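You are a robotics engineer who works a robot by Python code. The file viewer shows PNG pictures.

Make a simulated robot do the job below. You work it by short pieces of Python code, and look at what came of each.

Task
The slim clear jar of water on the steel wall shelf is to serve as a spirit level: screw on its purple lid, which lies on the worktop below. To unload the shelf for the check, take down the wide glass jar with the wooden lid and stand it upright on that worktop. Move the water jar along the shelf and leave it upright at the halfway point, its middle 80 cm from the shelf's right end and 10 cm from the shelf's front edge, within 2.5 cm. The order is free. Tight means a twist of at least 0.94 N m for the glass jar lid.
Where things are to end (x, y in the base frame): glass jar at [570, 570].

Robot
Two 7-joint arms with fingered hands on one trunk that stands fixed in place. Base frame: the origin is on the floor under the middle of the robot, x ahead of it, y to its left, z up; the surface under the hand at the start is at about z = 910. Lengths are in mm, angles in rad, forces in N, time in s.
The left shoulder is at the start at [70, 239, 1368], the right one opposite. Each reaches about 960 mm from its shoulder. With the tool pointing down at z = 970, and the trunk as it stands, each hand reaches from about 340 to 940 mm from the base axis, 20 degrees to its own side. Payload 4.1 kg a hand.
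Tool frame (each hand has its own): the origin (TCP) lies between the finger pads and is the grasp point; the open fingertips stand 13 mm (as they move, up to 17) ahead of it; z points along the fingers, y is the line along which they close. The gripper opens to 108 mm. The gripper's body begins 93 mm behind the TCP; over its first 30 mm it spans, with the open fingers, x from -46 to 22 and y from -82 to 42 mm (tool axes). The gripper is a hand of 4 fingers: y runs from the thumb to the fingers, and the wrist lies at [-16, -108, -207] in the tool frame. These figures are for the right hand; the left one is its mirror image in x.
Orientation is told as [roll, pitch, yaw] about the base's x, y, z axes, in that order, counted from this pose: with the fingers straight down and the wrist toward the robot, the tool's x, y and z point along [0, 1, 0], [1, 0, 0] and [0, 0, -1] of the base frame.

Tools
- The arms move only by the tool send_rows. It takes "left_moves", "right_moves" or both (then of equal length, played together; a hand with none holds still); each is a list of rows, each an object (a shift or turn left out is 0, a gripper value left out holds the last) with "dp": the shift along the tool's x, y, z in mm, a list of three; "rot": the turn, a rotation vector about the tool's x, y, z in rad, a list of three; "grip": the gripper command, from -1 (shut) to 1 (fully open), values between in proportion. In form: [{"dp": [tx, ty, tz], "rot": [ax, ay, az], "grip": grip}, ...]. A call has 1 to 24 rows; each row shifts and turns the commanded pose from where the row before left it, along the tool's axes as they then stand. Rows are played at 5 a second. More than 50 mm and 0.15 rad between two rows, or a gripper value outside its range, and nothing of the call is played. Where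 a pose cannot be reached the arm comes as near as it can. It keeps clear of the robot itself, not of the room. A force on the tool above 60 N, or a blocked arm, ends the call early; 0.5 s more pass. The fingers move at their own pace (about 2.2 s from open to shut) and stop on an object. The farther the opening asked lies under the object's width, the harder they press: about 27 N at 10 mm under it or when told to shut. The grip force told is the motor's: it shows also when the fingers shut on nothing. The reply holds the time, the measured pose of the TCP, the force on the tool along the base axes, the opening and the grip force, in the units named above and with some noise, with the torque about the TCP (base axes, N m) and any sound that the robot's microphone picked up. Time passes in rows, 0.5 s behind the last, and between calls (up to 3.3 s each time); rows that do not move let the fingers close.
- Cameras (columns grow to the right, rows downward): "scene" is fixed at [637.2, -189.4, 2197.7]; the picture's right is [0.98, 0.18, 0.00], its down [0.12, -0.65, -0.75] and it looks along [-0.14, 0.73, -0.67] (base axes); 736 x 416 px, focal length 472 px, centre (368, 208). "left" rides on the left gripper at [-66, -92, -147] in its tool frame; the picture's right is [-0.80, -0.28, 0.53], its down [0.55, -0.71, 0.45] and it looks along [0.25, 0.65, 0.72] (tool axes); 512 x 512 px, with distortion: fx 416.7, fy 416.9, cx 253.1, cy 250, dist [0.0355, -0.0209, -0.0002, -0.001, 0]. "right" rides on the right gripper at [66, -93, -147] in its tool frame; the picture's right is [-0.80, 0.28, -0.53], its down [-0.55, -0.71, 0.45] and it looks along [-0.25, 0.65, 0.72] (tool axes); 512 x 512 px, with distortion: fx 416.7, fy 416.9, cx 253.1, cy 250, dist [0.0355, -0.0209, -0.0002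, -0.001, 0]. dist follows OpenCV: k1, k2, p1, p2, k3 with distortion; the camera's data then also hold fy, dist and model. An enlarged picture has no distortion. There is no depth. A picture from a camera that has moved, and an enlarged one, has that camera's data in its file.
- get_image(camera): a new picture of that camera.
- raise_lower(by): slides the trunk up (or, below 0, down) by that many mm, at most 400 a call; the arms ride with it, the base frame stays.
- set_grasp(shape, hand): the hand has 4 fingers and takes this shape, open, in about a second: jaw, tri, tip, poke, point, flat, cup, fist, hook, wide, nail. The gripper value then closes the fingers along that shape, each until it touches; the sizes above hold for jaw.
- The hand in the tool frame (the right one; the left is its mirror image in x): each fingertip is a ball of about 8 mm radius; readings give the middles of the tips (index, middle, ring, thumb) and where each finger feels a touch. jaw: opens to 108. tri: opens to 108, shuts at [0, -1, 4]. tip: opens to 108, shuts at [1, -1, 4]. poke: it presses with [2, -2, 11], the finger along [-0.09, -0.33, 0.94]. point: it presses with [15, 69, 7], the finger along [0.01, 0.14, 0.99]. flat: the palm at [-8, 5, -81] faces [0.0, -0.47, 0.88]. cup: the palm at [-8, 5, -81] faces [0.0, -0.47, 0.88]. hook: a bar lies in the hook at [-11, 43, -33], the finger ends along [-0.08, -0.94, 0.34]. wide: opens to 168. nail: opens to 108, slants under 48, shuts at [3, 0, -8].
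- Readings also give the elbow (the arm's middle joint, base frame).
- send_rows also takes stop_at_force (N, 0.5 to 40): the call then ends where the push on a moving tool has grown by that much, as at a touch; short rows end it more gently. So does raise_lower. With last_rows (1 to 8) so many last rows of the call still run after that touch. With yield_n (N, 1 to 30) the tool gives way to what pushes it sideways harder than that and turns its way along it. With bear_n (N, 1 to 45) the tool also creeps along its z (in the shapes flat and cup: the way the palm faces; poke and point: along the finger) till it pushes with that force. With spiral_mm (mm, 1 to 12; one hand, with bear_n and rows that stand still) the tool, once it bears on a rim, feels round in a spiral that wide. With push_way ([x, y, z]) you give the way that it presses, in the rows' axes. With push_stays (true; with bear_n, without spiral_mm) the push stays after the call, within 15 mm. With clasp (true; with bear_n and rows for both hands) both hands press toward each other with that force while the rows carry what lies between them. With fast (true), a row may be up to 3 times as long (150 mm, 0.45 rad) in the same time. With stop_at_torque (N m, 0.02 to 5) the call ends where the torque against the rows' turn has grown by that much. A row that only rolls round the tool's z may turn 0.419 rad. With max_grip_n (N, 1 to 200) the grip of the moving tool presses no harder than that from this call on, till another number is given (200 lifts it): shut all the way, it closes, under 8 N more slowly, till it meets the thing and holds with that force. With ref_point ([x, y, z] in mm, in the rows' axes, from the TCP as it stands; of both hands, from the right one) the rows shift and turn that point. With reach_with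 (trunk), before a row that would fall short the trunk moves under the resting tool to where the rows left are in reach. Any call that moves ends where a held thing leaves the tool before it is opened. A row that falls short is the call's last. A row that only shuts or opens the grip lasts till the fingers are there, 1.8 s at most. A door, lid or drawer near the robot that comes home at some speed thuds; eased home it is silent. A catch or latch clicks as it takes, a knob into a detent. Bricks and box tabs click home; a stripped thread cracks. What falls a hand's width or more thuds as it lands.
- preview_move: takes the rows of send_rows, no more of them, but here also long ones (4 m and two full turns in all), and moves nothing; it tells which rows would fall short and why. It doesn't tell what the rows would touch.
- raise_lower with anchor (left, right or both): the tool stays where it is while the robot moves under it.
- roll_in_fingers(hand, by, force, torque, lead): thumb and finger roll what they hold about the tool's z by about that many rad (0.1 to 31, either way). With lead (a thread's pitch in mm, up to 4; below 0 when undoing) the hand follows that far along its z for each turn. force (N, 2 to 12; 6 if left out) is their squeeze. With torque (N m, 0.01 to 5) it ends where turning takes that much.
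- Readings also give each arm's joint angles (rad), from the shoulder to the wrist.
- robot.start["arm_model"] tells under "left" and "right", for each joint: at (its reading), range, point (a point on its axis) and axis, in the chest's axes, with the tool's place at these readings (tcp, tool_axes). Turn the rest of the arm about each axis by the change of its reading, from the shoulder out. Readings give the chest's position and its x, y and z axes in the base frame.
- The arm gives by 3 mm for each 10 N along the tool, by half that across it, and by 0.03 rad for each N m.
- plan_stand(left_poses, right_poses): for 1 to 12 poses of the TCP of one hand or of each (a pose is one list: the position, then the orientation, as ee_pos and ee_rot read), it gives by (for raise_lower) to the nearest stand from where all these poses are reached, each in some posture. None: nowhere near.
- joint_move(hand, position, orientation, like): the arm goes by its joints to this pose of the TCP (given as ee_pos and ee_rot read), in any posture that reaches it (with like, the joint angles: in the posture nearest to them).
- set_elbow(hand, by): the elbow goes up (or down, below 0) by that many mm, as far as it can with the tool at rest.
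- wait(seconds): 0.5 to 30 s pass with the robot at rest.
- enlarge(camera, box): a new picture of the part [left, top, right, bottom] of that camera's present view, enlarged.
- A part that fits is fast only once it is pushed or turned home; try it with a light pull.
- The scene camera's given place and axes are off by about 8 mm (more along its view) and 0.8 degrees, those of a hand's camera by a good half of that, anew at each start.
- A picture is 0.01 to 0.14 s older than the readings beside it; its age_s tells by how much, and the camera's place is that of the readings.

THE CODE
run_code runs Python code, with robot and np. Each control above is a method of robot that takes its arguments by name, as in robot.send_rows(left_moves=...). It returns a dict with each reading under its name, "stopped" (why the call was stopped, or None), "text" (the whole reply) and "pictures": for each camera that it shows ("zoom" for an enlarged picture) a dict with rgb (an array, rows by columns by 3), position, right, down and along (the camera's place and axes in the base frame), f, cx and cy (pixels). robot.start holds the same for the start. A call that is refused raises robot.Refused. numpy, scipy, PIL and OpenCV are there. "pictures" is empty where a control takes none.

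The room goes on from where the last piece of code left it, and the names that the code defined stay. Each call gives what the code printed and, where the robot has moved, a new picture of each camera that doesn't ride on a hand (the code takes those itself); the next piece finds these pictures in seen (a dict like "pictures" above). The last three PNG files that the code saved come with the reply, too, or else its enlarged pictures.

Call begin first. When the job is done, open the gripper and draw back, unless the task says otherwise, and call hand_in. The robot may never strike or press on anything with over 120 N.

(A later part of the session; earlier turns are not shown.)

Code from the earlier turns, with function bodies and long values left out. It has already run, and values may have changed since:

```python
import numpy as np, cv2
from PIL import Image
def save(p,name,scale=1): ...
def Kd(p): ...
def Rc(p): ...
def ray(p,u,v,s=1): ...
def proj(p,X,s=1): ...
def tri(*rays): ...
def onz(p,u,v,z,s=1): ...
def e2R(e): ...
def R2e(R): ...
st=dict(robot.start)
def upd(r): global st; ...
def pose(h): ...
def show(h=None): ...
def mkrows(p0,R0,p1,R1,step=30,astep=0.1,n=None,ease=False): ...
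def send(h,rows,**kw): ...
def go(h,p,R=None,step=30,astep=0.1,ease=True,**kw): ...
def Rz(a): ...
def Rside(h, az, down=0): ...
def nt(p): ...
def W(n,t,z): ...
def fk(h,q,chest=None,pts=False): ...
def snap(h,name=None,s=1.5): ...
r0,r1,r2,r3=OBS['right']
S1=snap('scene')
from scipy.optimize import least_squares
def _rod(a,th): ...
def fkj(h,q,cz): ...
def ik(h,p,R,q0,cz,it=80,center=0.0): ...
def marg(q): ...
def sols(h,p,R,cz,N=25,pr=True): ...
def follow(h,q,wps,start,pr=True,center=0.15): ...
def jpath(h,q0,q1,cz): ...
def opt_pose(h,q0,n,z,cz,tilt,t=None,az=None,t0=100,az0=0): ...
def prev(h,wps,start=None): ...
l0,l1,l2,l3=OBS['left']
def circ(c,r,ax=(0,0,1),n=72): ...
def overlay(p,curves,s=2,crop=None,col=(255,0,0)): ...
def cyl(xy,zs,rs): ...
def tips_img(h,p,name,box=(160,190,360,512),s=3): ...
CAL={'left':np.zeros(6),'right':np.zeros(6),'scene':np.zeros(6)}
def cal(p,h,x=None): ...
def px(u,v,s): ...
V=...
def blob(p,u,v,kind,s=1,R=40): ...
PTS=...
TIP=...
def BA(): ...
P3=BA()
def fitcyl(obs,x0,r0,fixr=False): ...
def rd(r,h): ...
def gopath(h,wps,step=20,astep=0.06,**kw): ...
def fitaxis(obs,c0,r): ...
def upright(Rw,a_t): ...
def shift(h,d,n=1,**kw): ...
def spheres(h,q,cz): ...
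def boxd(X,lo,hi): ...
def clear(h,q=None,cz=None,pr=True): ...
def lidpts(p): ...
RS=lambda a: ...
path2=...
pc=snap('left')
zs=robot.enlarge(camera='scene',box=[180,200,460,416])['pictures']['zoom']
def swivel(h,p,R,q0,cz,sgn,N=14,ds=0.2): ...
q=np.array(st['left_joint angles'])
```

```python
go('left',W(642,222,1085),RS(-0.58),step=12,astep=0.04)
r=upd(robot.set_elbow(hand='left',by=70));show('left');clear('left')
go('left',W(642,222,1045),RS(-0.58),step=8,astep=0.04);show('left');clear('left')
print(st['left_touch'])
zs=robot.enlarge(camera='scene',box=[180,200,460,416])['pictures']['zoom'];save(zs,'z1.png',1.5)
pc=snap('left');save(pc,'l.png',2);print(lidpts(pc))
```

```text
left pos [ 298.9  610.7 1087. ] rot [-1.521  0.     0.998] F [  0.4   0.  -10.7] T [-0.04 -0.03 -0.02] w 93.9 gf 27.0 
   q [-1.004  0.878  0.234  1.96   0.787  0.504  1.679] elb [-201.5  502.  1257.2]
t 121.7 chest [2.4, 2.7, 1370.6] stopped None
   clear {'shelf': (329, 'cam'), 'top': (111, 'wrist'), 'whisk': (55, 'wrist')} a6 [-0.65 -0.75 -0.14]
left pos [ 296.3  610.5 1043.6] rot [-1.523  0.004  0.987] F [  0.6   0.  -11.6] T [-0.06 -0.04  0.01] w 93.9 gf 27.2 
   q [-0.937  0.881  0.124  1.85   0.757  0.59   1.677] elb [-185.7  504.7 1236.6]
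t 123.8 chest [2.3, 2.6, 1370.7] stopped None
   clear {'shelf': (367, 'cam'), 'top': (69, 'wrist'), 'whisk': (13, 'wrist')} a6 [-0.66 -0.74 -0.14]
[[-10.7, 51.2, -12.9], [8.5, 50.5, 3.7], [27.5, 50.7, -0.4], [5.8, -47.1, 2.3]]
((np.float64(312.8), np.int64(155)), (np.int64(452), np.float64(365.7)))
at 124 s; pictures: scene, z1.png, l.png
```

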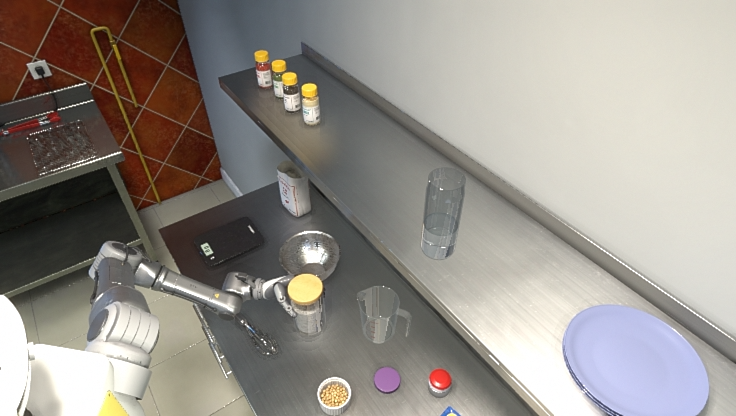

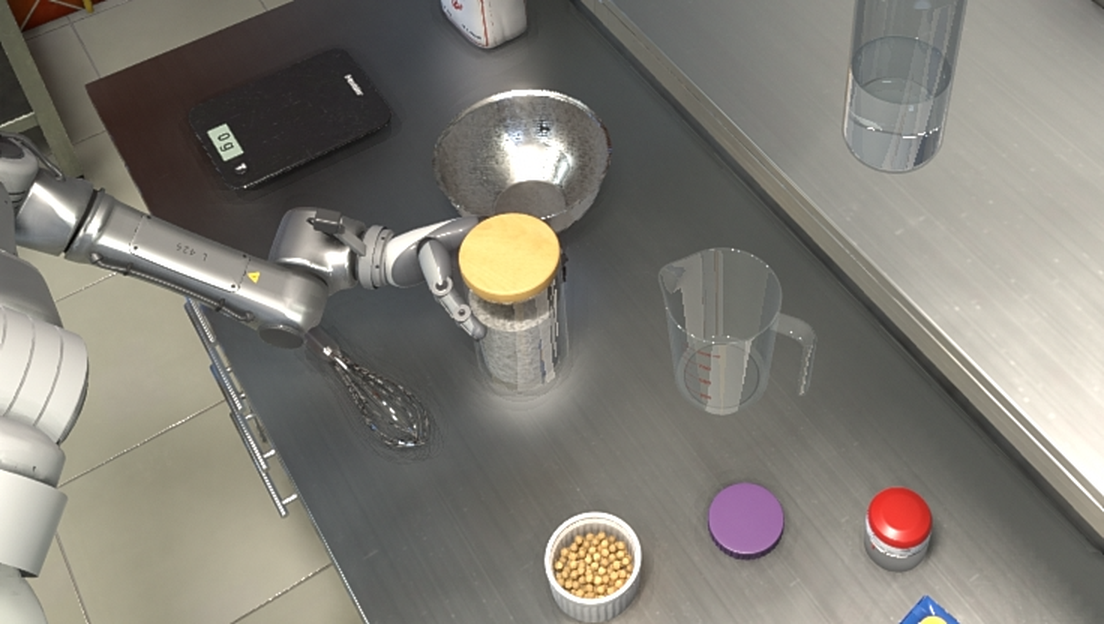

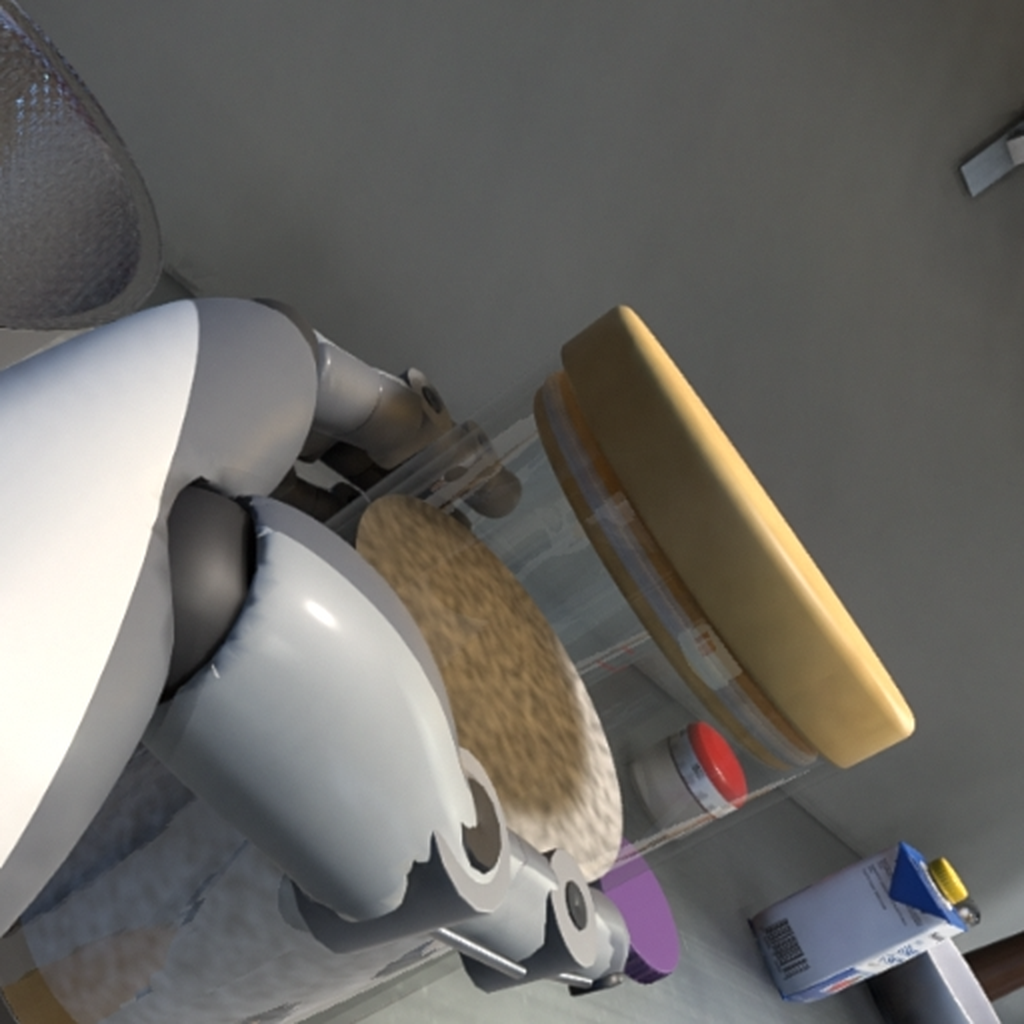

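```python
r=upd(robot.set_elbow(hand='left',by=30));clear('left')
r=go('left',W(642,222,1002),RS(-0.58),step=3,ease=False,stop_at_force=7)
r=upd(robot.wait(seconds=0.6));rd(r,'left');clear('left')
zs=robot.enlarge(camera='scene',box=[180,200,460,416])['pictures']['zoom'];save(zs,'z1.png',1.5)
```

```text
clear {'shelf': (368, 'cam'), 'top': (78, 'fore'), 'whisk': (22, 'fore')} a6 [-0.66 -0.75 -0.01]
STOPPED: stopped in row 9 (left hand): the force on the tool changed by as much as was asked; the commanded pose now lies on the row's line, as far along as the tool got
off by [-0.285  1.56  20.8  ] 0.006
time: 127.7
left_ee_pos: [296.1, 612.1, 1024.2]
left_ee_rot: [-1.52, 0.001, 0.988]
left_wrist_force: [-0.6, 0.4, -8.2]
left_mean force: [-0.1, 0.37, -8.05]
left_ft_torque: [-0.12, -0.08, 0.01]
left_gripper_width: 94.0
left_grip_force: 27.0
left_shape: wide
left_fingertips: [[-9.4, 57.3, 4.6], [9.3, 54.7, 4.4], [26.6, 55.7, 1.2], [5.7, -52.5, 3.2]]
left_touch: [[-9.5, 51.2, -14.1], [9.8, 51.1, 4.8], [27.4, 51.2, 0.2], [5.8, -47.4, 1.5]]
left_joint angles: [-0.911, 0.97, 0.007, 1.808, 0.913, 0.689, 1.555]
left_elbow: [-161.9, 528.0, 1250.5]
chest position: [2.2, 1.2, 1372.7]
   clear {'shelf': (385, 'cam'), 'top': (57, 'wrist'), 'whisk': (1, 'wrist')} a6 [-0.66 -0.75 -0.02]
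at 128 s; pictures: scene, z1.png
```

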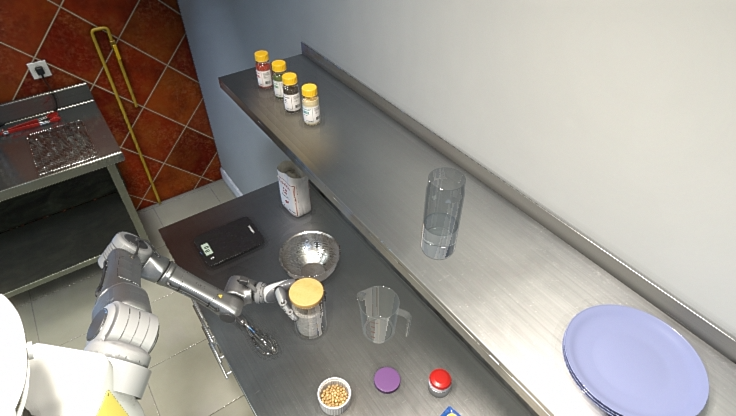

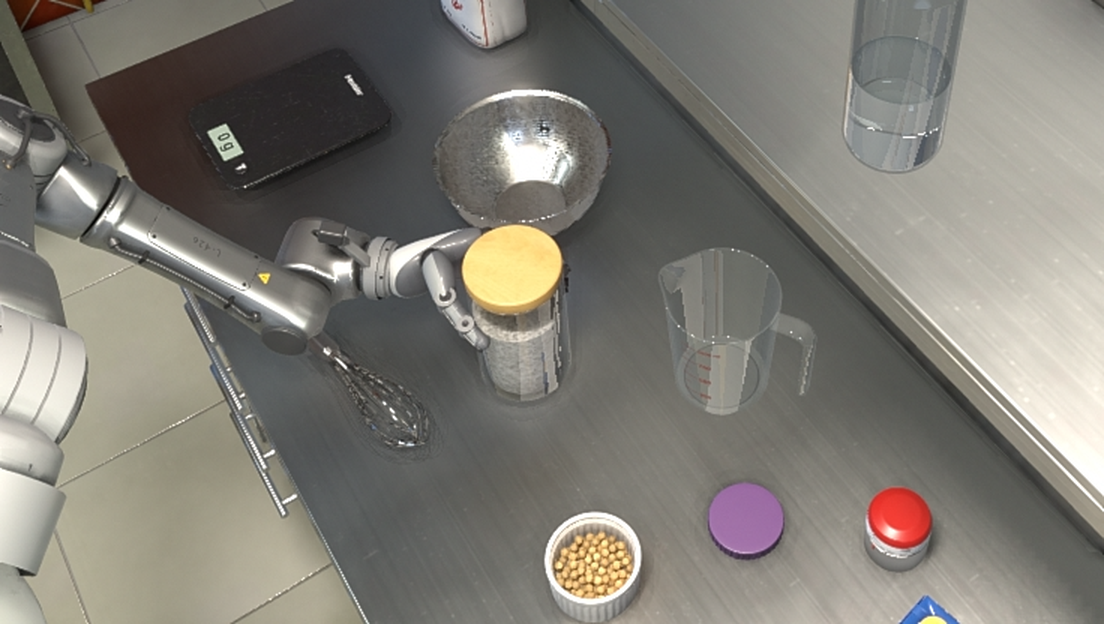

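```python
for i in range(4):
    r=shift('left',[0,0,-1.2],1);print(r['left_wrist_force'],r['left_ee_pos'],r['left_ft_torque'])
    if r['left_wrist_force'][2]>-2:break
r=send('left',[{'grip':0.25},{},{'grip':0.45},{},{'grip':0.6},{}]);rd(r,'left')
pc=snap('left');save(pc,'l.png',1.5)
```

```text
[-1.1, 1.5, -4.8] [296.3, 611.9, 1024.9] [-0.08, -0.12, 0.01]
[-1.1, 1.7, -1.1] [294.7, 611.6, 1023.1] [-0.19, -0.04, 0.01]
time: 132.8
left_ee_pos: [296.5, 611.4, 1024.0]
left_ee_rot: [-1.52, 0.003, 0.988]
left_wrist_force: [-0.1, -0.7, -0.1]
left_mean force: [-0.35, 0.27, -1.48]
left_ft_torque: [0.02, 0.04, 0.0]
left_gripper_width: 134.6
left_grip_force: 0.0
left_shape: wide
left_fingertips: [[-8.3, 75.3, -6.4], [8.7, 74.9, -3.9], [27.1, 74.7, -7.6], [9.1, -74.0, -5.5]]
left_joint angles: [-0.911, 0.972, 0.003, 1.806, 0.913, 0.691, 1.559]
left_elbow: [-165.3, 529.2, 1255.9]
left joints allow a turn about the tool's z of: [1.92, -0.873]
chest position: [1.1, 2.5, 1373.1]
at 133 s; pictures: scene, l.png
```

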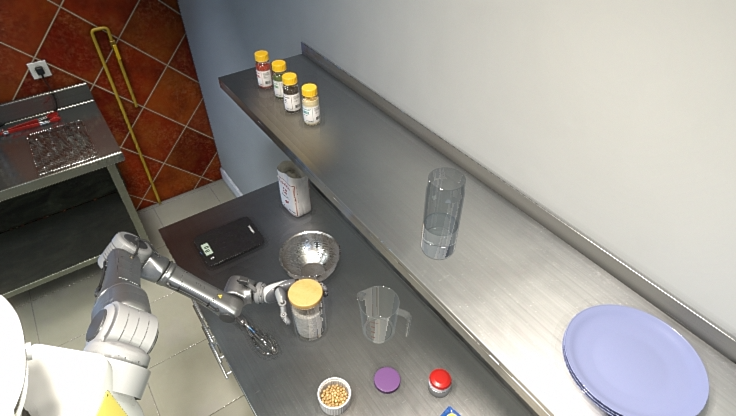

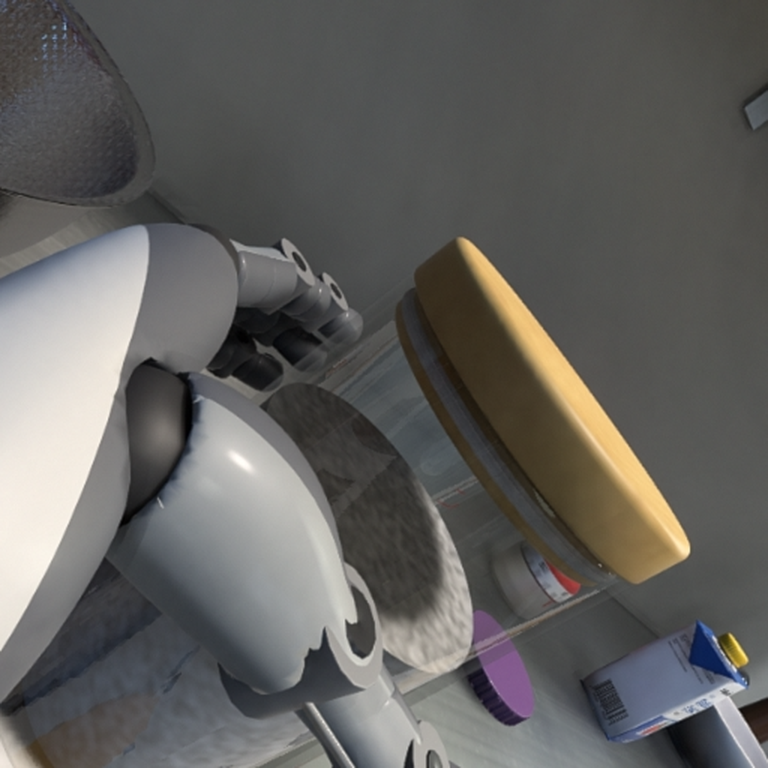

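```python
p,R=pose('left');zh=R[:,2].copy();zh[2]=0
a=p-45*zh+[0,0,25];b=p-60*zh+[0,0,130];c=W(610,60,1190)
LID=P3['lid']
path=[(a,R),(b,R),(c,Rside('left',-0.8,0.35)),(W(680,-70,1130),Rside('left',-1.1,1.0)),(np.array([LID[0],LID[1],1060]),e2R([0,0,0.3])),(np.array([LID[0],LID[1],925]),e2R([0,0,0.3]))]
print(prev('left',path))
follow('left',st['left_joint angles'],[(p_,R_,1370) for p_,R_ in path],(*pose('left'),1370),center=0.3);
go('left',a,R,step=8,stop_at_force=4);clear('left')
```

```text
every row is in reach
   [ 633.  267. 1049.] [-1.01  0.96  0.1   1.77  0.78  0.74  1.73] minmarg 0.14 err 0 elb [ 234.  496. 1272.] wr [ 485.  448. 1044.]
   [ 630.  281. 1154.] [-1.12  0.8   0.45  1.9   0.38  0.57  2.17] minmarg 0.03 err 0 elb [ 170.  497. 1279.] wr [ 482.  463. 1149.]
   [ 610.   60. 1190.] [-0.97  0.99  0.43  2.39  0.41 -0.14  1.99] minmarg 0.05 err 0 elb [ 259.  495. 1277.] wr [ 505.  262. 1246.]
   [ 680.  -70. 1130.] [-0.24  1.4  -0.03  2.27  0.78 -0.77  1.53] minmarg 0.12 err 0 elb [ 477.  395. 1303.] wr [ 616.   83. 1295.]
   [ 729.  -60. 1060.] [ 0.23  1.41 -0.56  2.13  0.64 -1.09  1.23] minmarg 0.27 err 0 elb [ 535.  328. 1304.] wr [ 641.    5. 1267.]
   [729. -60. 925.] [ 0.17  1.18 -0.69  1.89  0.38 -0.94  1.24] minmarg 0.43 err 0 elb [ 514.  310. 1215.] wr [ 641.    5. 1132.]
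off by [-0.581  1.26  -3.7  ] 0.013
   clear {'shelf': (370, 'cam'), 'top': (73, 'fore'), 'whisk': (17, 'fore')} a6 [-0.66 -0.75 -0.11]
at 136 s; pictures: scene
```

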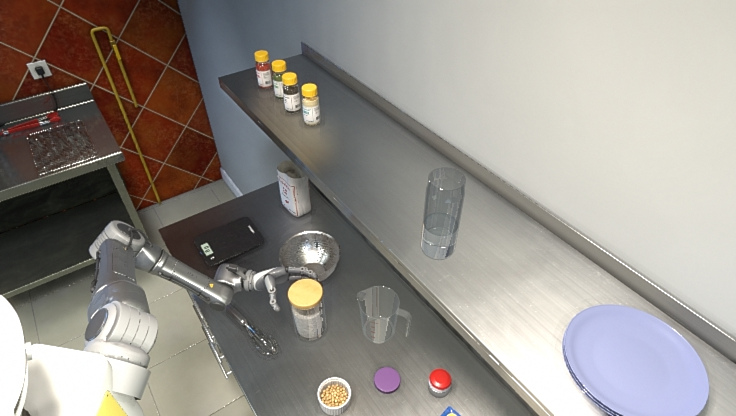

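```python
go('left',b+[0,0,25],R,step=20);clear('left')
go('left',W(610,60,1205),Rside('left',-0.8,0.35),step=25,astep=0.07);clear('left')
upd(robot.set_grasp(shape='jaw',hand='left'))
la=snap('left','l0.png')
go('left',W(680,-70,1130),Rside('left',-1.1,1.0),step=25,astep=0.08);clear('left')
lb=snap('left','l1.png')
go('left',np.array([LID[0]-50,LID[1]-30,1020]),e2R([0,0,0.3]),step=20,astep=0.08);clear('left');show('left')
lc=snap('left','l2.png')
```

```text
clear {'shelf': (256, 'cam'), 'top': (174, 'wrist'), 'whisk': (118, 'wrist')} a6 [-0.54 -0.58 -0.61]
   clear {'shelf': (205, 'cam'), 'top': (250, 'wrist'), 'whisk': (194, 'wrist')} a6 [-0.67 -0.28 -0.69]
   clear {'shelf': (131, 'upper'), 'top': (257, 'palm'), 'whisk': (240, 'wrist')} a6 [-0.62  0.34 -0.71]
   clear {'shelf': (150, 'upper'), 'top': (172, 'palm'), 'whisk': (203, 'wrist')} a6 [-0.73  0.32 -0.6 ]
left pos [ 505.5  442.7 1020.9] rot [0.    0.002 0.3  ] F [-0.4  0.4 -0.5] T [-0.04 -0.03  0.04] w 104.5 gf 0.0 
   q [ 0.227  1.51  -0.794  2.258  0.429 -1.018  1.51 ] elb [ 130.9  616.2 1330.7]
t 147.9 chest [4.0, 0.4, 1368.0] stopped None
at 148 s; pictures: scene, l0.png, l1.png, l2.png
```

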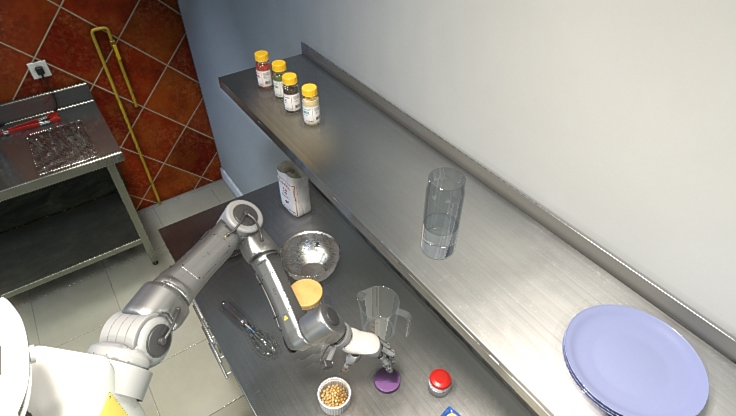

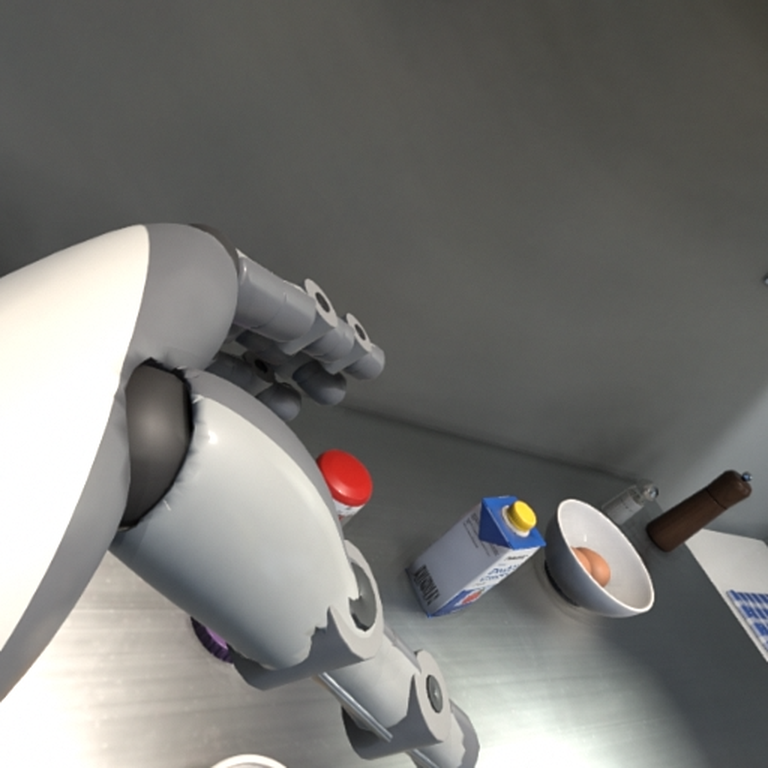

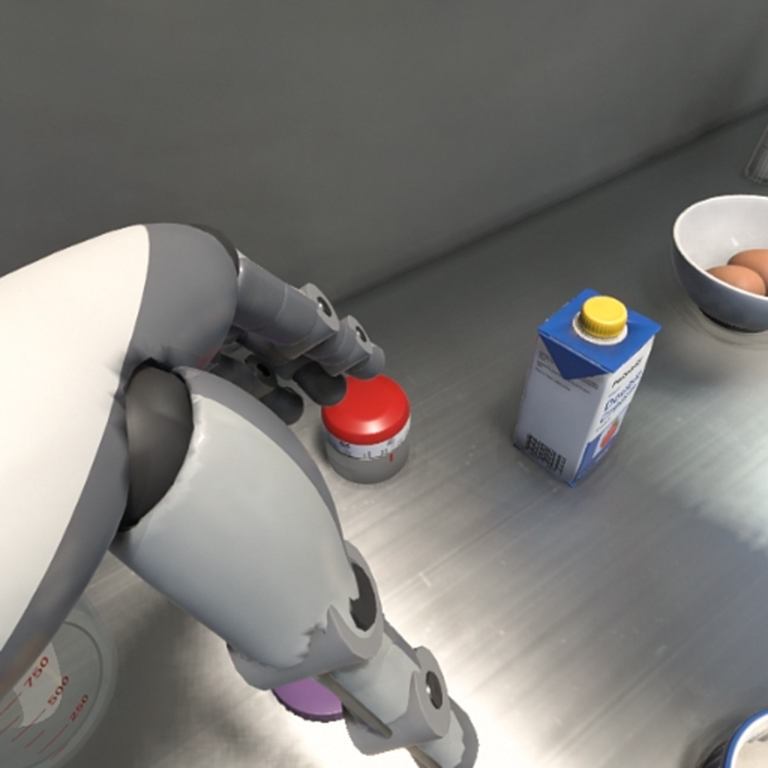

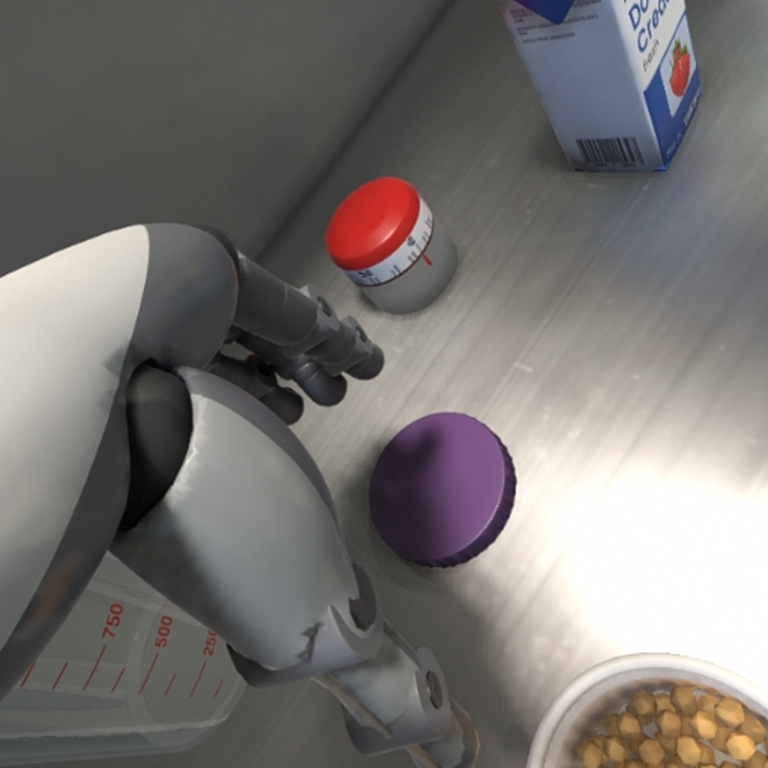

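```python
LV=[lc]
for yaw,off in((-0.4,(-40,70,140)),(0.9,(-50,60,140)),(0.3,(-70,120,130)),(0.3,(-20,25,55))):
    R=e2R([0,0,yaw]);p=LID-R@np.array(off,float)
    t=prev('left',[(p,R)]);print(nt(p).round(),t)
    if 'every row' not in t: continue
    if off[2]<100: go('left',p+[0,0,60],R,step=20)
    go('left',p,R,step=20,astep=0.08);clear('left');upd(robot.wait(seconds=0.5));LV.append(snap('left'))
Image.fromarray(np.vstack([np.hstack([LV[1]['rgb'],LV[2]['rgb']]),np.hstack([LV[3]['rgb'],LV[-1]['rgb']])])).save('m.png')
```

```text
[ 740.   20. 1059.] every row is in reach
   clear {'shelf': (102, 'fore'), 'top': (209, 'palm'), 'whisk': (259, 'cam')} a6 [-0.92 -0.39  0.01]
[ 663.  -17. 1059.] every row is in reach
off by [-4.466 -0.485  1.025] 0.008
   clear {'shelf': (132, 'upper'), 'top': (211, 'palm'), 'whisk': (244, 'palm')} a6 [-0.76  0.36 -0.55]
[ 655.   58. 1049.] every row is in reach
   clear {'shelf': (133, 'upper'), 'top': (199, 'palm'), 'whisk': (199, 'palm')} a6 [-0.49  0.66 -0.57]
[716. -30. 974.] every row is in reach
   clear {'shelf': (158, 'upper'), 'top': (123, 'palm'), 'whisk': (160, 'wrist')} a6 [-0.74  0.29 -0.6 ]
at 163 s; pictures: scene, m.png
```

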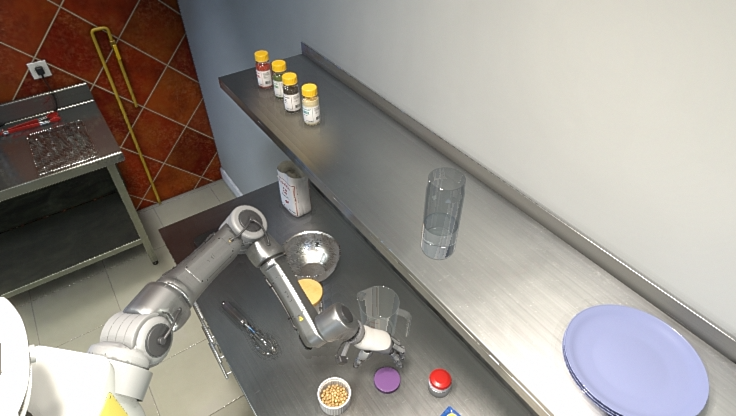

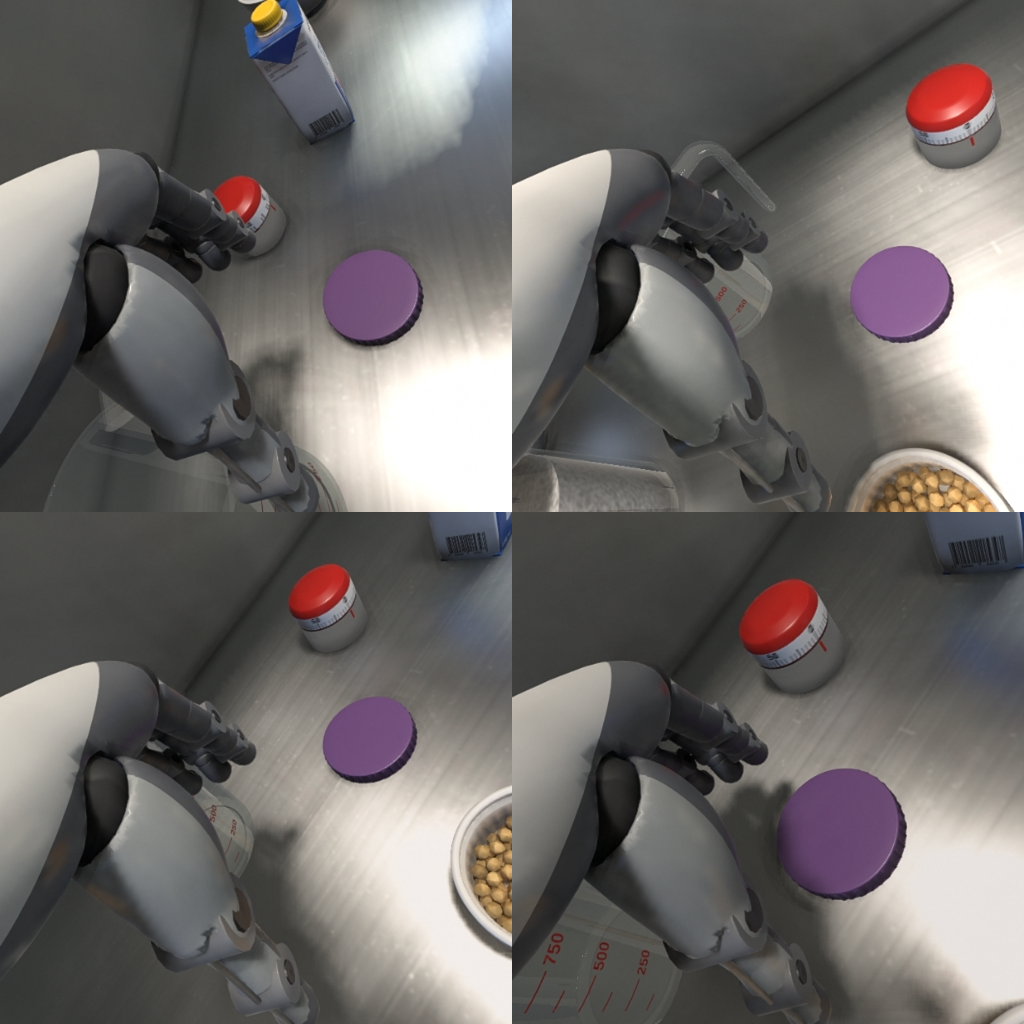

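```python
def contour(p,kind='purple',seed=None):
    rgb=p['rgb'].astype(np.float32);up=cv2.resize(rgb,None,fx=3,fy=3,interpolation=cv2.INTER_LINEAR)
    Rr,G,B=up[...,0],up[...,1],up[...,2]
    if kind=='purple': m=((Rr+B)/2-G>0.16*(Rr+B)/2+2)&(B>Rr*0.9)&(Rr>G+3)
    elif kind=='red': m=(Rr>G*2.0)&(Rr>B*2.0)&(Rr>50)
    m=cv2.morphologyEx(m.astype(np.uint8),cv2.MORPH_OPEN,np.ones((5,5),np.uint8))
    n,lab,stt,cen=cv2.connectedComponentsWithStats(m);k=1+np.argmax(stt[1:,4])
    if seed is not None: k=lab[int(seed[1]*3),int(seed[0]*3)]
    c=max(cv2.findContours((lab==k).astype(np.uint8),cv2.RETR_EXTERNAL,cv2.CHAIN_APPROX_NONE)[0],key=len)[:,0]
    return (c+0.5)/3-0.5
TH=np.linspace(0,2*np.pi,16,endpoint=False);DD=np.c_[np.cos(TH),np.sin(TH)]
def supp(c): return (c@DD.T).max(0)
def cen(c): M=cv2.moments(c.astype(np.float32));return np.array([M['m10']/M['m00'],M['m01']/M['m00']])
for i,p in enumerate(LV): V[f'v{i}']=(p,'left')
V['la']=(la,'left');V['lb']=(lb,'left')
LIDOBS=[(v,supp(contour(V[v][0]))) for v in ['v0','v1','v2','v3','v4','l0','r3','s']]
PTS.pop('lid',None);PTS.pop('wood',None)
PTS['cream']=[('r3',blob(r3,273,173,'yellow',1.5)[0]),('l0',blob(l0,623,437,'yellow',1.5)[0]),('l1',blob(l1,531,687,'yellow',1.5)[0]),('la',blob(la,522,516,'yellow',1.5)[0]),('lb',blob(lb,604,315,'yellow',1.5)[0])]
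PTS['red']=[(v,cen(contour(V[v][0],'red',s))) for v,s in(('r3',(136,82)),('l0',(376,345)),('s',(440,378)),('v0',(248,148)),('v2',(438,95)),('v3',(320,80)),('v4',(268,105)))]
PTS['pepper']=PTS['pepper'][:4]+[('la',px(746,477,1.5))]
def lidpts3(x): return np.vstack([circ([x[0],x[1],x[2]-1],x[3],n=60),circ([x[0],x[1],x[2]],x[3]-1,n=60),circ([x[0],x[1],x[2]-x[4]],x[3],n=60)])
def BA2():
    names=list(PTS);X0=[tri(*[ray(cal(*V[v]),*uv) for v,uv in PTS[k]])[0] for k in names];vs=[v for v in V if v!='s'];nv=len(vs);o=23+3*len(names)
    def cams(x):
        c={'left':x[:6],'right':x[6:12],'scene':x[12:18]}
        return {v:cal(p,h,c[h]+(x[o+6*vs.index(v):o+6*vs.index(v)+6] if v!='s' else 0)) for v,(p,h) in V.items()}
    def f(x):
        C=cams(x)
        r=[x[:3]/3,x[3:6]/0.005,x[6:9]/3,x[9:12]/0.005,x[12:15]/8,x[15:18]/0.012,(x[o:].reshape(-1,6)/[.5,.5,.5,.001,.001,.001]).ravel()]
        for i,k in enumerate(names):
            for v,uv in PTS[k]: r.append((proj(C[v],x[23+3*i:26+3*i])[0]-uv)/1.0)
        L=lidpts3(x[18:23])
        for v,h in LIDOBS: r.append((supp(proj(C[v],L))-h)/1.2)
        for h,(T,v,uv) in TIP.items(): r.append((proj(C[v],T)-uv).ravel()/2)
        return np.concatenate(r)
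    x0=np.r_[CAL['left'],CAL['right'],CAL['scene'],557,473,926,35,14,np.ravel(X0),np.zeros(6*nv)]
    s=least_squares(f,x0,x_scale='jac',loss='soft_l1',f_scale=2,max_nfev=25)
    x=s.x;CAL.update(left=x[:6],right=x[6:12],scene=x[12:18]);C=cams(x);P3={}
    for h in CAL: print(h,CAL[h][:3],np.degrees(CAL[h][3:]))
    print('lid',x[18:23],'bottom',x[20]-x[22],[(v,round(float(np.std(supp(proj(C[v],lidpts3(x[18:23])))-h)),2)) for v,h in LIDOBS])
    for i,k in enumerate(names):
        X=x[23+3*i:26+3*i];P3[k]=X
        print(k,X.round(1),nt(X).round(1),[(v,round(float(np.linalg.norm(proj(C[v],X)[0]-uv)),1)) for v,uv in PTS[k]])
    sd=np.sqrt(np.diag(np.linalg.inv(s.jac.T@s.jac)));print('sd',sd[:6],sd[18:23])
    return P3,x[18:23]
P3,LIDM=BA2()
Image.fromarray(overlay(cal(LV[-1],'left'),[lidpts3(LIDM)],s=4,crop=(240,230,420,410))).save('o.png')
d=np.abs(seen['scene']['rgb'].astype(int)-S1['rgb'].astype(int)).sum(2);Image.fromarray(np.clip(d*3,0,255).astype(np.uint8)).save('d.png')
```

```text
left [-0.856 -3.004 -5.801] [ 0.204 -0.212 -0.069]
right [-0.724 -0.896  2.49 ] [-0.262  0.475  0.023]
scene [-7.708  6.033  2.795] [-0.721 -0.153 -0.01 ]
lid [557.313 472.52  923.598  36.72   11.764] bottom 911.8340893839255 [('v0', 0.34), ('v1', 0.77), ('v2', 0.2), ('v3', 0.27), ('v4', 0.32), ('l0', 0.5), ('r3', 0.11), ('s', 0.18)]
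corner [1056.6  -71.4 1509.3] [ 696.6 -797.6 1509.3] [('r0', 0.5), ('r1', 0.5), ('r2', 1.0)]
ccorner [ 936.5 -403.1  911.9] [ 377.2 -947.2  911.9] [('r0', 0.9), ('r1', 0.9), ('r2', 0.3)]
pepper [1217.1    9.7 1080.9] [ 867.4 -853.7 1080.9] [('r0', 1.2), ('r1', 0.6), ('r2', 0.4), ('l0', 0.7), ('la', 0.2)]
red [704.3 478.  960.6] [ 836.  -160.   960.6] [('r3', 0.6), ('l0', 0.5), ('s', 1.2), ('v0', 0.5), ('v2', 1.0), ('v3', 0.3), ('v4', 0.4)]
cream [ 733.2  335.6 1039.8] [ 755.8 -281.1 1039.8] [('r3', 0.7), ('l0', 0.2), ('l1', 0.6), ('la', 0.7), ('lb', 0.4)]
jtop [ 643.4  445.3 1687.3] [ 769.9 -140.1 1687.3] [('l1', 0.5), ('l2', 0.4), ('s', 0.4)]
egg1 [937.7 167.6 933.6] [ 781.5 -544.5  933.6] [('l0', 0.6), ('l1', 0.5), ('r0', 0.1)]
egg2 [906.3 198.6 938.4] [ 781.3 -500.4  938.4] [('l0', 0.5), ('l1', 0.4), ('r0', 0.2)]
sd [0.805 0.779 1.518 0.002 0.002 0.002] [0.685 0.704 1.511 0.287 1.032]
at 163 s; pictures: o.png, d.png
```

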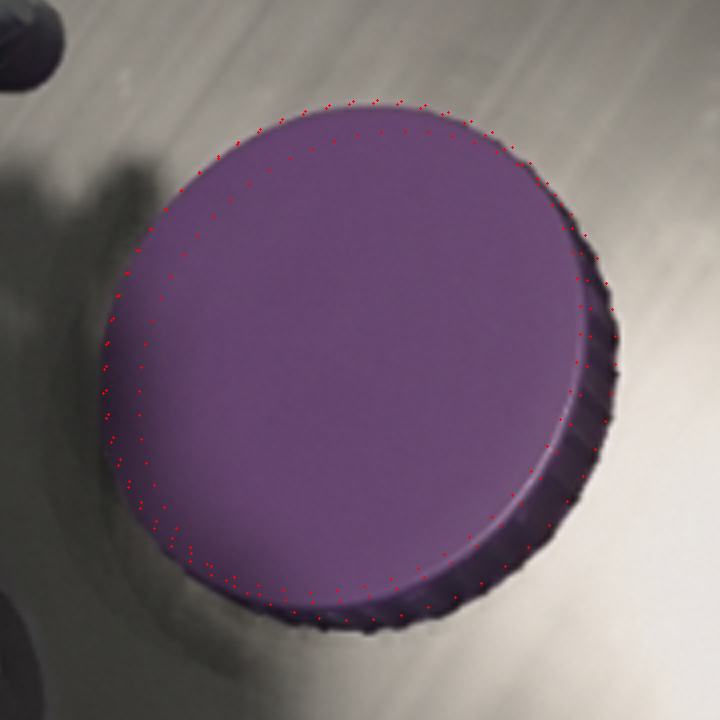

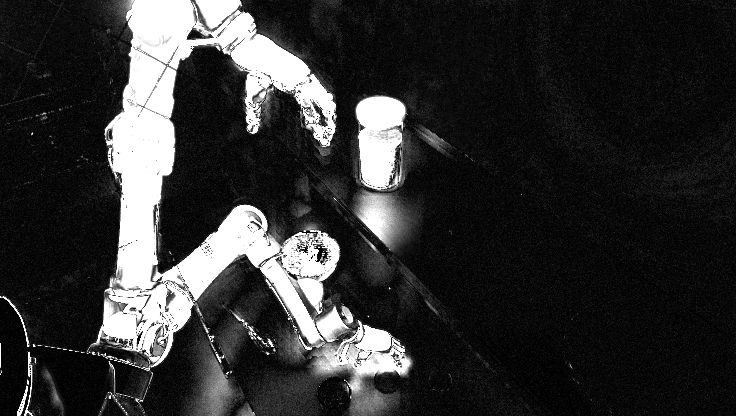

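```python
Rl=e2R([0,0,0.3])
go('left',np.array([LIDM[0],LIDM[1],965]),Rl,step=10)
r=upd(robot.set_grasp(shape='tri',hand='left'));print(r['left_fingertips'])
for g in(0.65,0.35):
    r=send('left',[{'grip':g},{},{},{}]);T=np.array([np.array(upd(robot.wait(seconds=0.5))['left_fingertips']) for i in range(3)]).mean(0);print(g,r['left_gripper_width'],T.round(1).tolist())
r=send('left',[{'grip':0.68},{}]);show('left')
p=snap('left');Image.fromarray(overlay(cal(p,'left'),[lidpts3(LIDM)],s=2)).save('o.png')
```

```text
[[-9.4, 62.6, 3.4], [9.1, 61.9, 3.9], [28.0, -6.4, -57.3], [6.9, -60.0, 2.3]]
0.65 88.7 [[-9.2, 52.2, 3.9], [9.6, 51.6, 5.0], [26.4, -6.5, -59.3], [5.7, -52.1, 3.5]]
0.35 72.3 [[-8.9, 43.5, 4.2], [10.2, 43.8, 4.0], [27.8, -7.1, -59.0], [4.8, -44.2, 2.6]]
left pos [558.3 472.4 965.8] rot [-0.001  0.001  0.302] F [ 0.6  0.1 -0.3] T [-0.01  0.   -0.01] w 91.6 gf 0.2 
   q [ 0.358  1.398 -0.942  1.998  0.421 -0.885  1.449] elb [ 164.5  606.7 1295.5]
t 172.5 chest [4.0, 1.5, 1367.2] stopped None
at 173 s; pictures: scene, o.png
```

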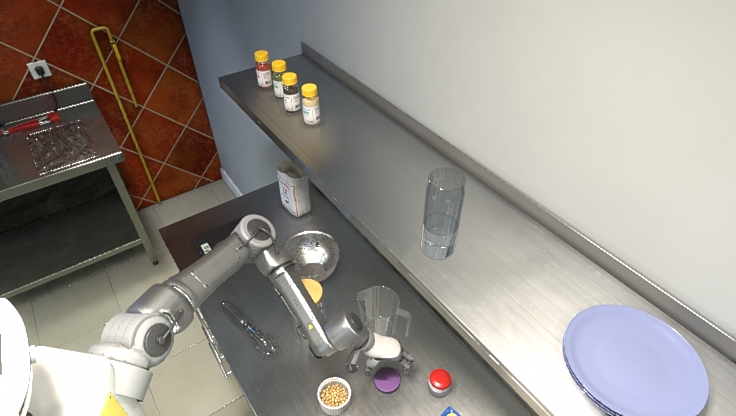

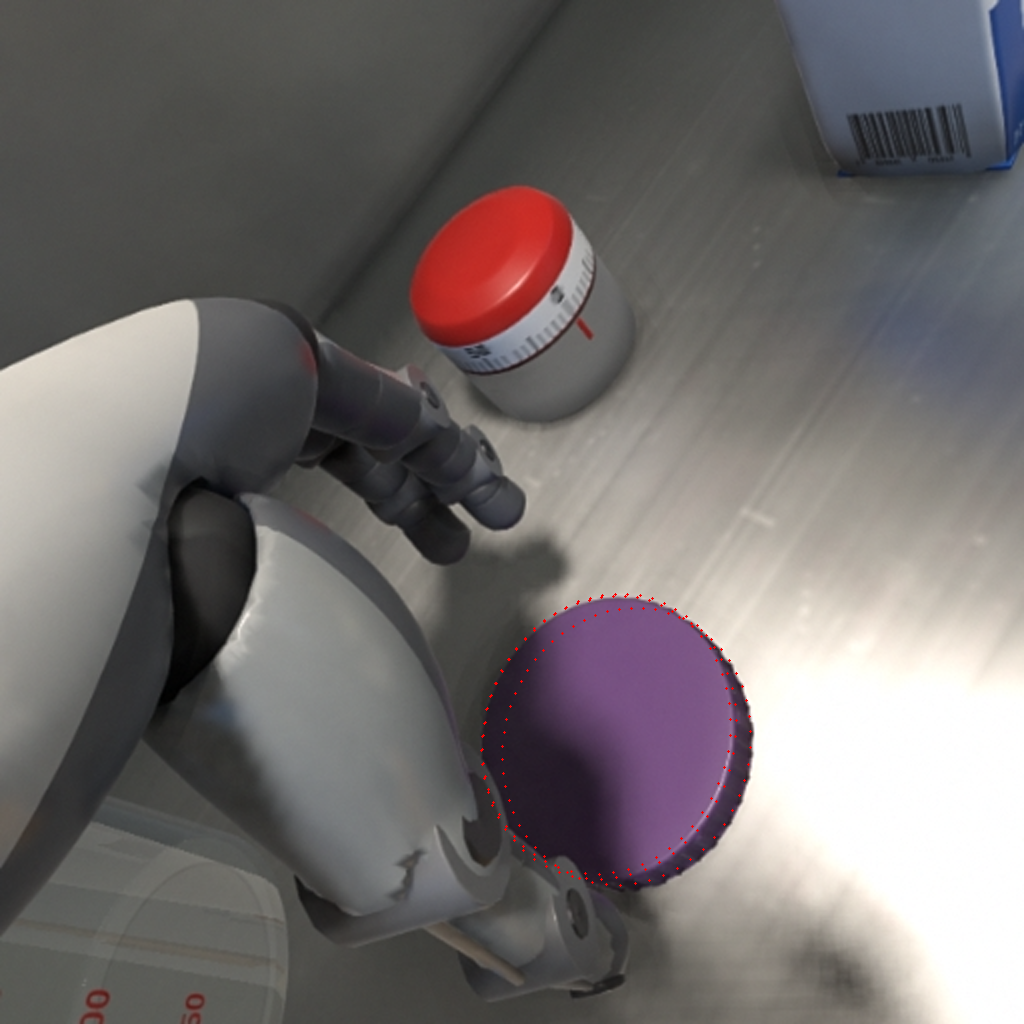

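```python
c=np.array([LIDM[0],LIDM[1],0])-2.5*Rl[:,0]
go('left',c+[0,0,936],Rl,step=8)
r=go('left',c+[0,0,917],Rl,step=1.5,ease=False,stop_at_force=2.5)
r=upd(robot.wait(seconds=0.6));rd(r,'left')
p=snap('left');Image.fromarray(overlay(cal(p,'left'),[lidpts3(LIDM)],s=2)).save('o.png')
```

```text
off by [-2.652  0.369  1.4  ] 0.004
STOPPED: stopped in row 11 (left hand): the force on the tool changed by as much as was asked; the commanded pose now lies on the row's line, as far along as the tool got
off by [0.748 0.069 5.6  ] 0.012
time: 177.3
left_ee_pos: [558.9, 470.3, 922.6]
left_ee_rot: [-0.003, -0.007, 0.291]
left_wrist_force: [0.4, 0.4, 0.9]
left_mean force: [0.18, 0.2, 0.16]
left_ft_torque: [0.02, -0.06, -0.05]
left_gripper_width: 91.0
left_grip_force: 0.1
left_shape: tri
left_fingertips: [[-9.3, 52.2, 3.8], [9.1, 53.7, 3.5], [27.8, -7.1, -59.0], [6.7, -53.8, 2.7]]
left_touch: [-, [13.6, 53.4, 13.1], -, -]
left_joint angles: [0.316, 1.307, -0.951, 1.906, 0.328, -0.843, 1.452]
left_elbow: [164.1, 598.6, 1260.2]
chest position: [4.0, 1.4, 1367.2]
at 177 s; pictures: scene, o.png
```

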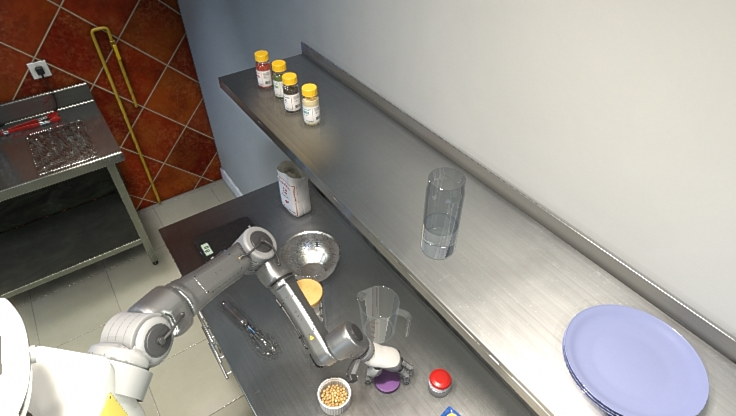

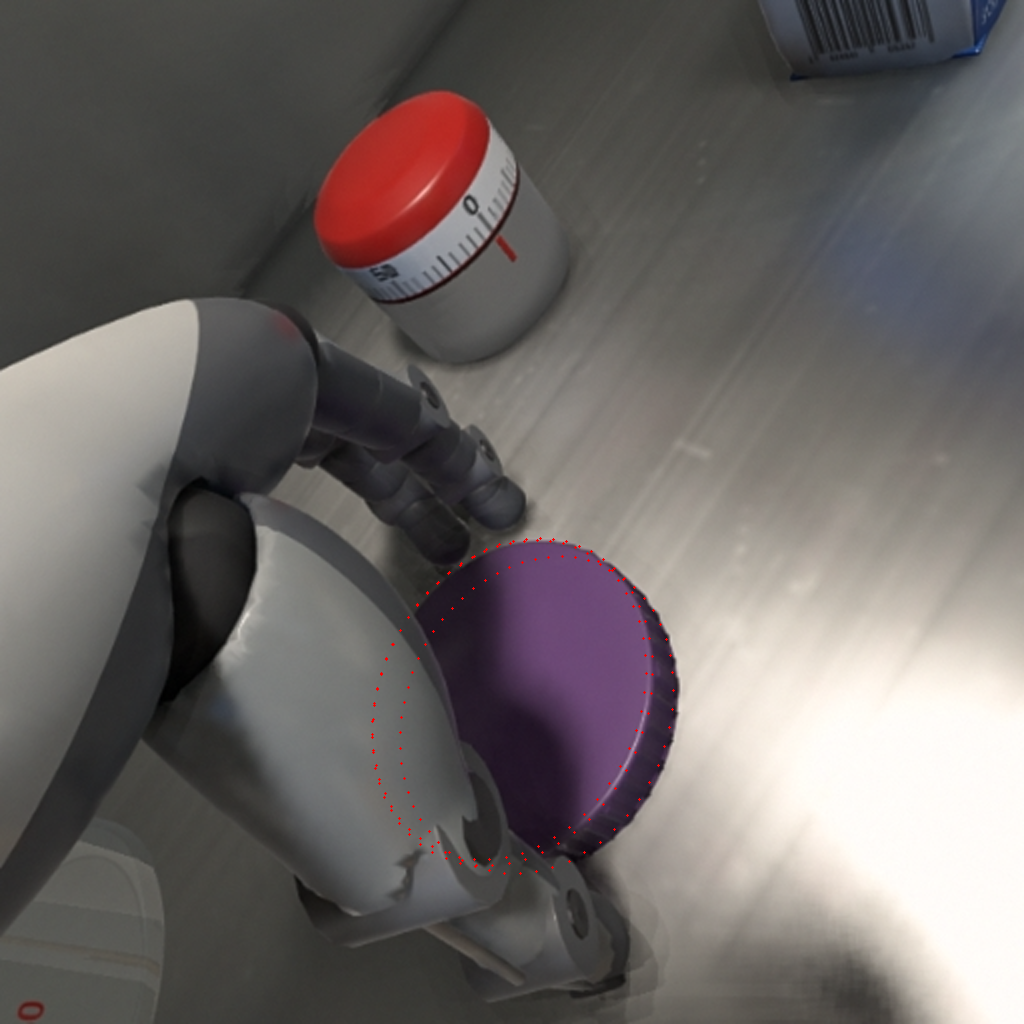

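```python
shift('left',[-0.8,0,0.5])
p_before=snap('left')
r=send('left',[{'grip':0.45},{},{'grip':0.3},{},{'grip':-1},{},{}],max_grip_n=18)
r=upd(robot.wait(seconds=2));rd(r,'left')
p_grip=snap('left');Image.fromarray(overlay(cal(p_grip,'left'),[lidpts3(LIDM)],s=2)).save('o.png')
```

```text
time: 182.5
left_ee_pos: [558.5, 470.0, 923.0]
left_ee_rot: [-0.003, -0.007, 0.291]
left_wrist_force: [0.3, -0.8, -0.2]
left_mean force: [0.05, -0.05, 0.27]
left_ft_torque: [0.02, 0.03, 0.0]
left_gripper_width: 68.3
left_grip_force: 18.0
left_shape: tri
left_fingertips: [[-9.9, 41.3, 3.8], [9.3, 43.0, 3.8], [27.4, -5.4, -70.1], [5.8, -43.2, 2.7]]
left_touch: [[-8.7, 36.9, 4.5], [8.4, 37.3, 3.6], -, [3.8, -38.3, 2.8]]
left_joint angles: [0.316, 1.309, -0.949, 1.911, 0.328, -0.846, 1.452]
left_elbow: [166.0, 596.5, 1261.4]
chest position: [4.0, 1.5, 1367.2]
at 183 s; pictures: scene, o.png
```

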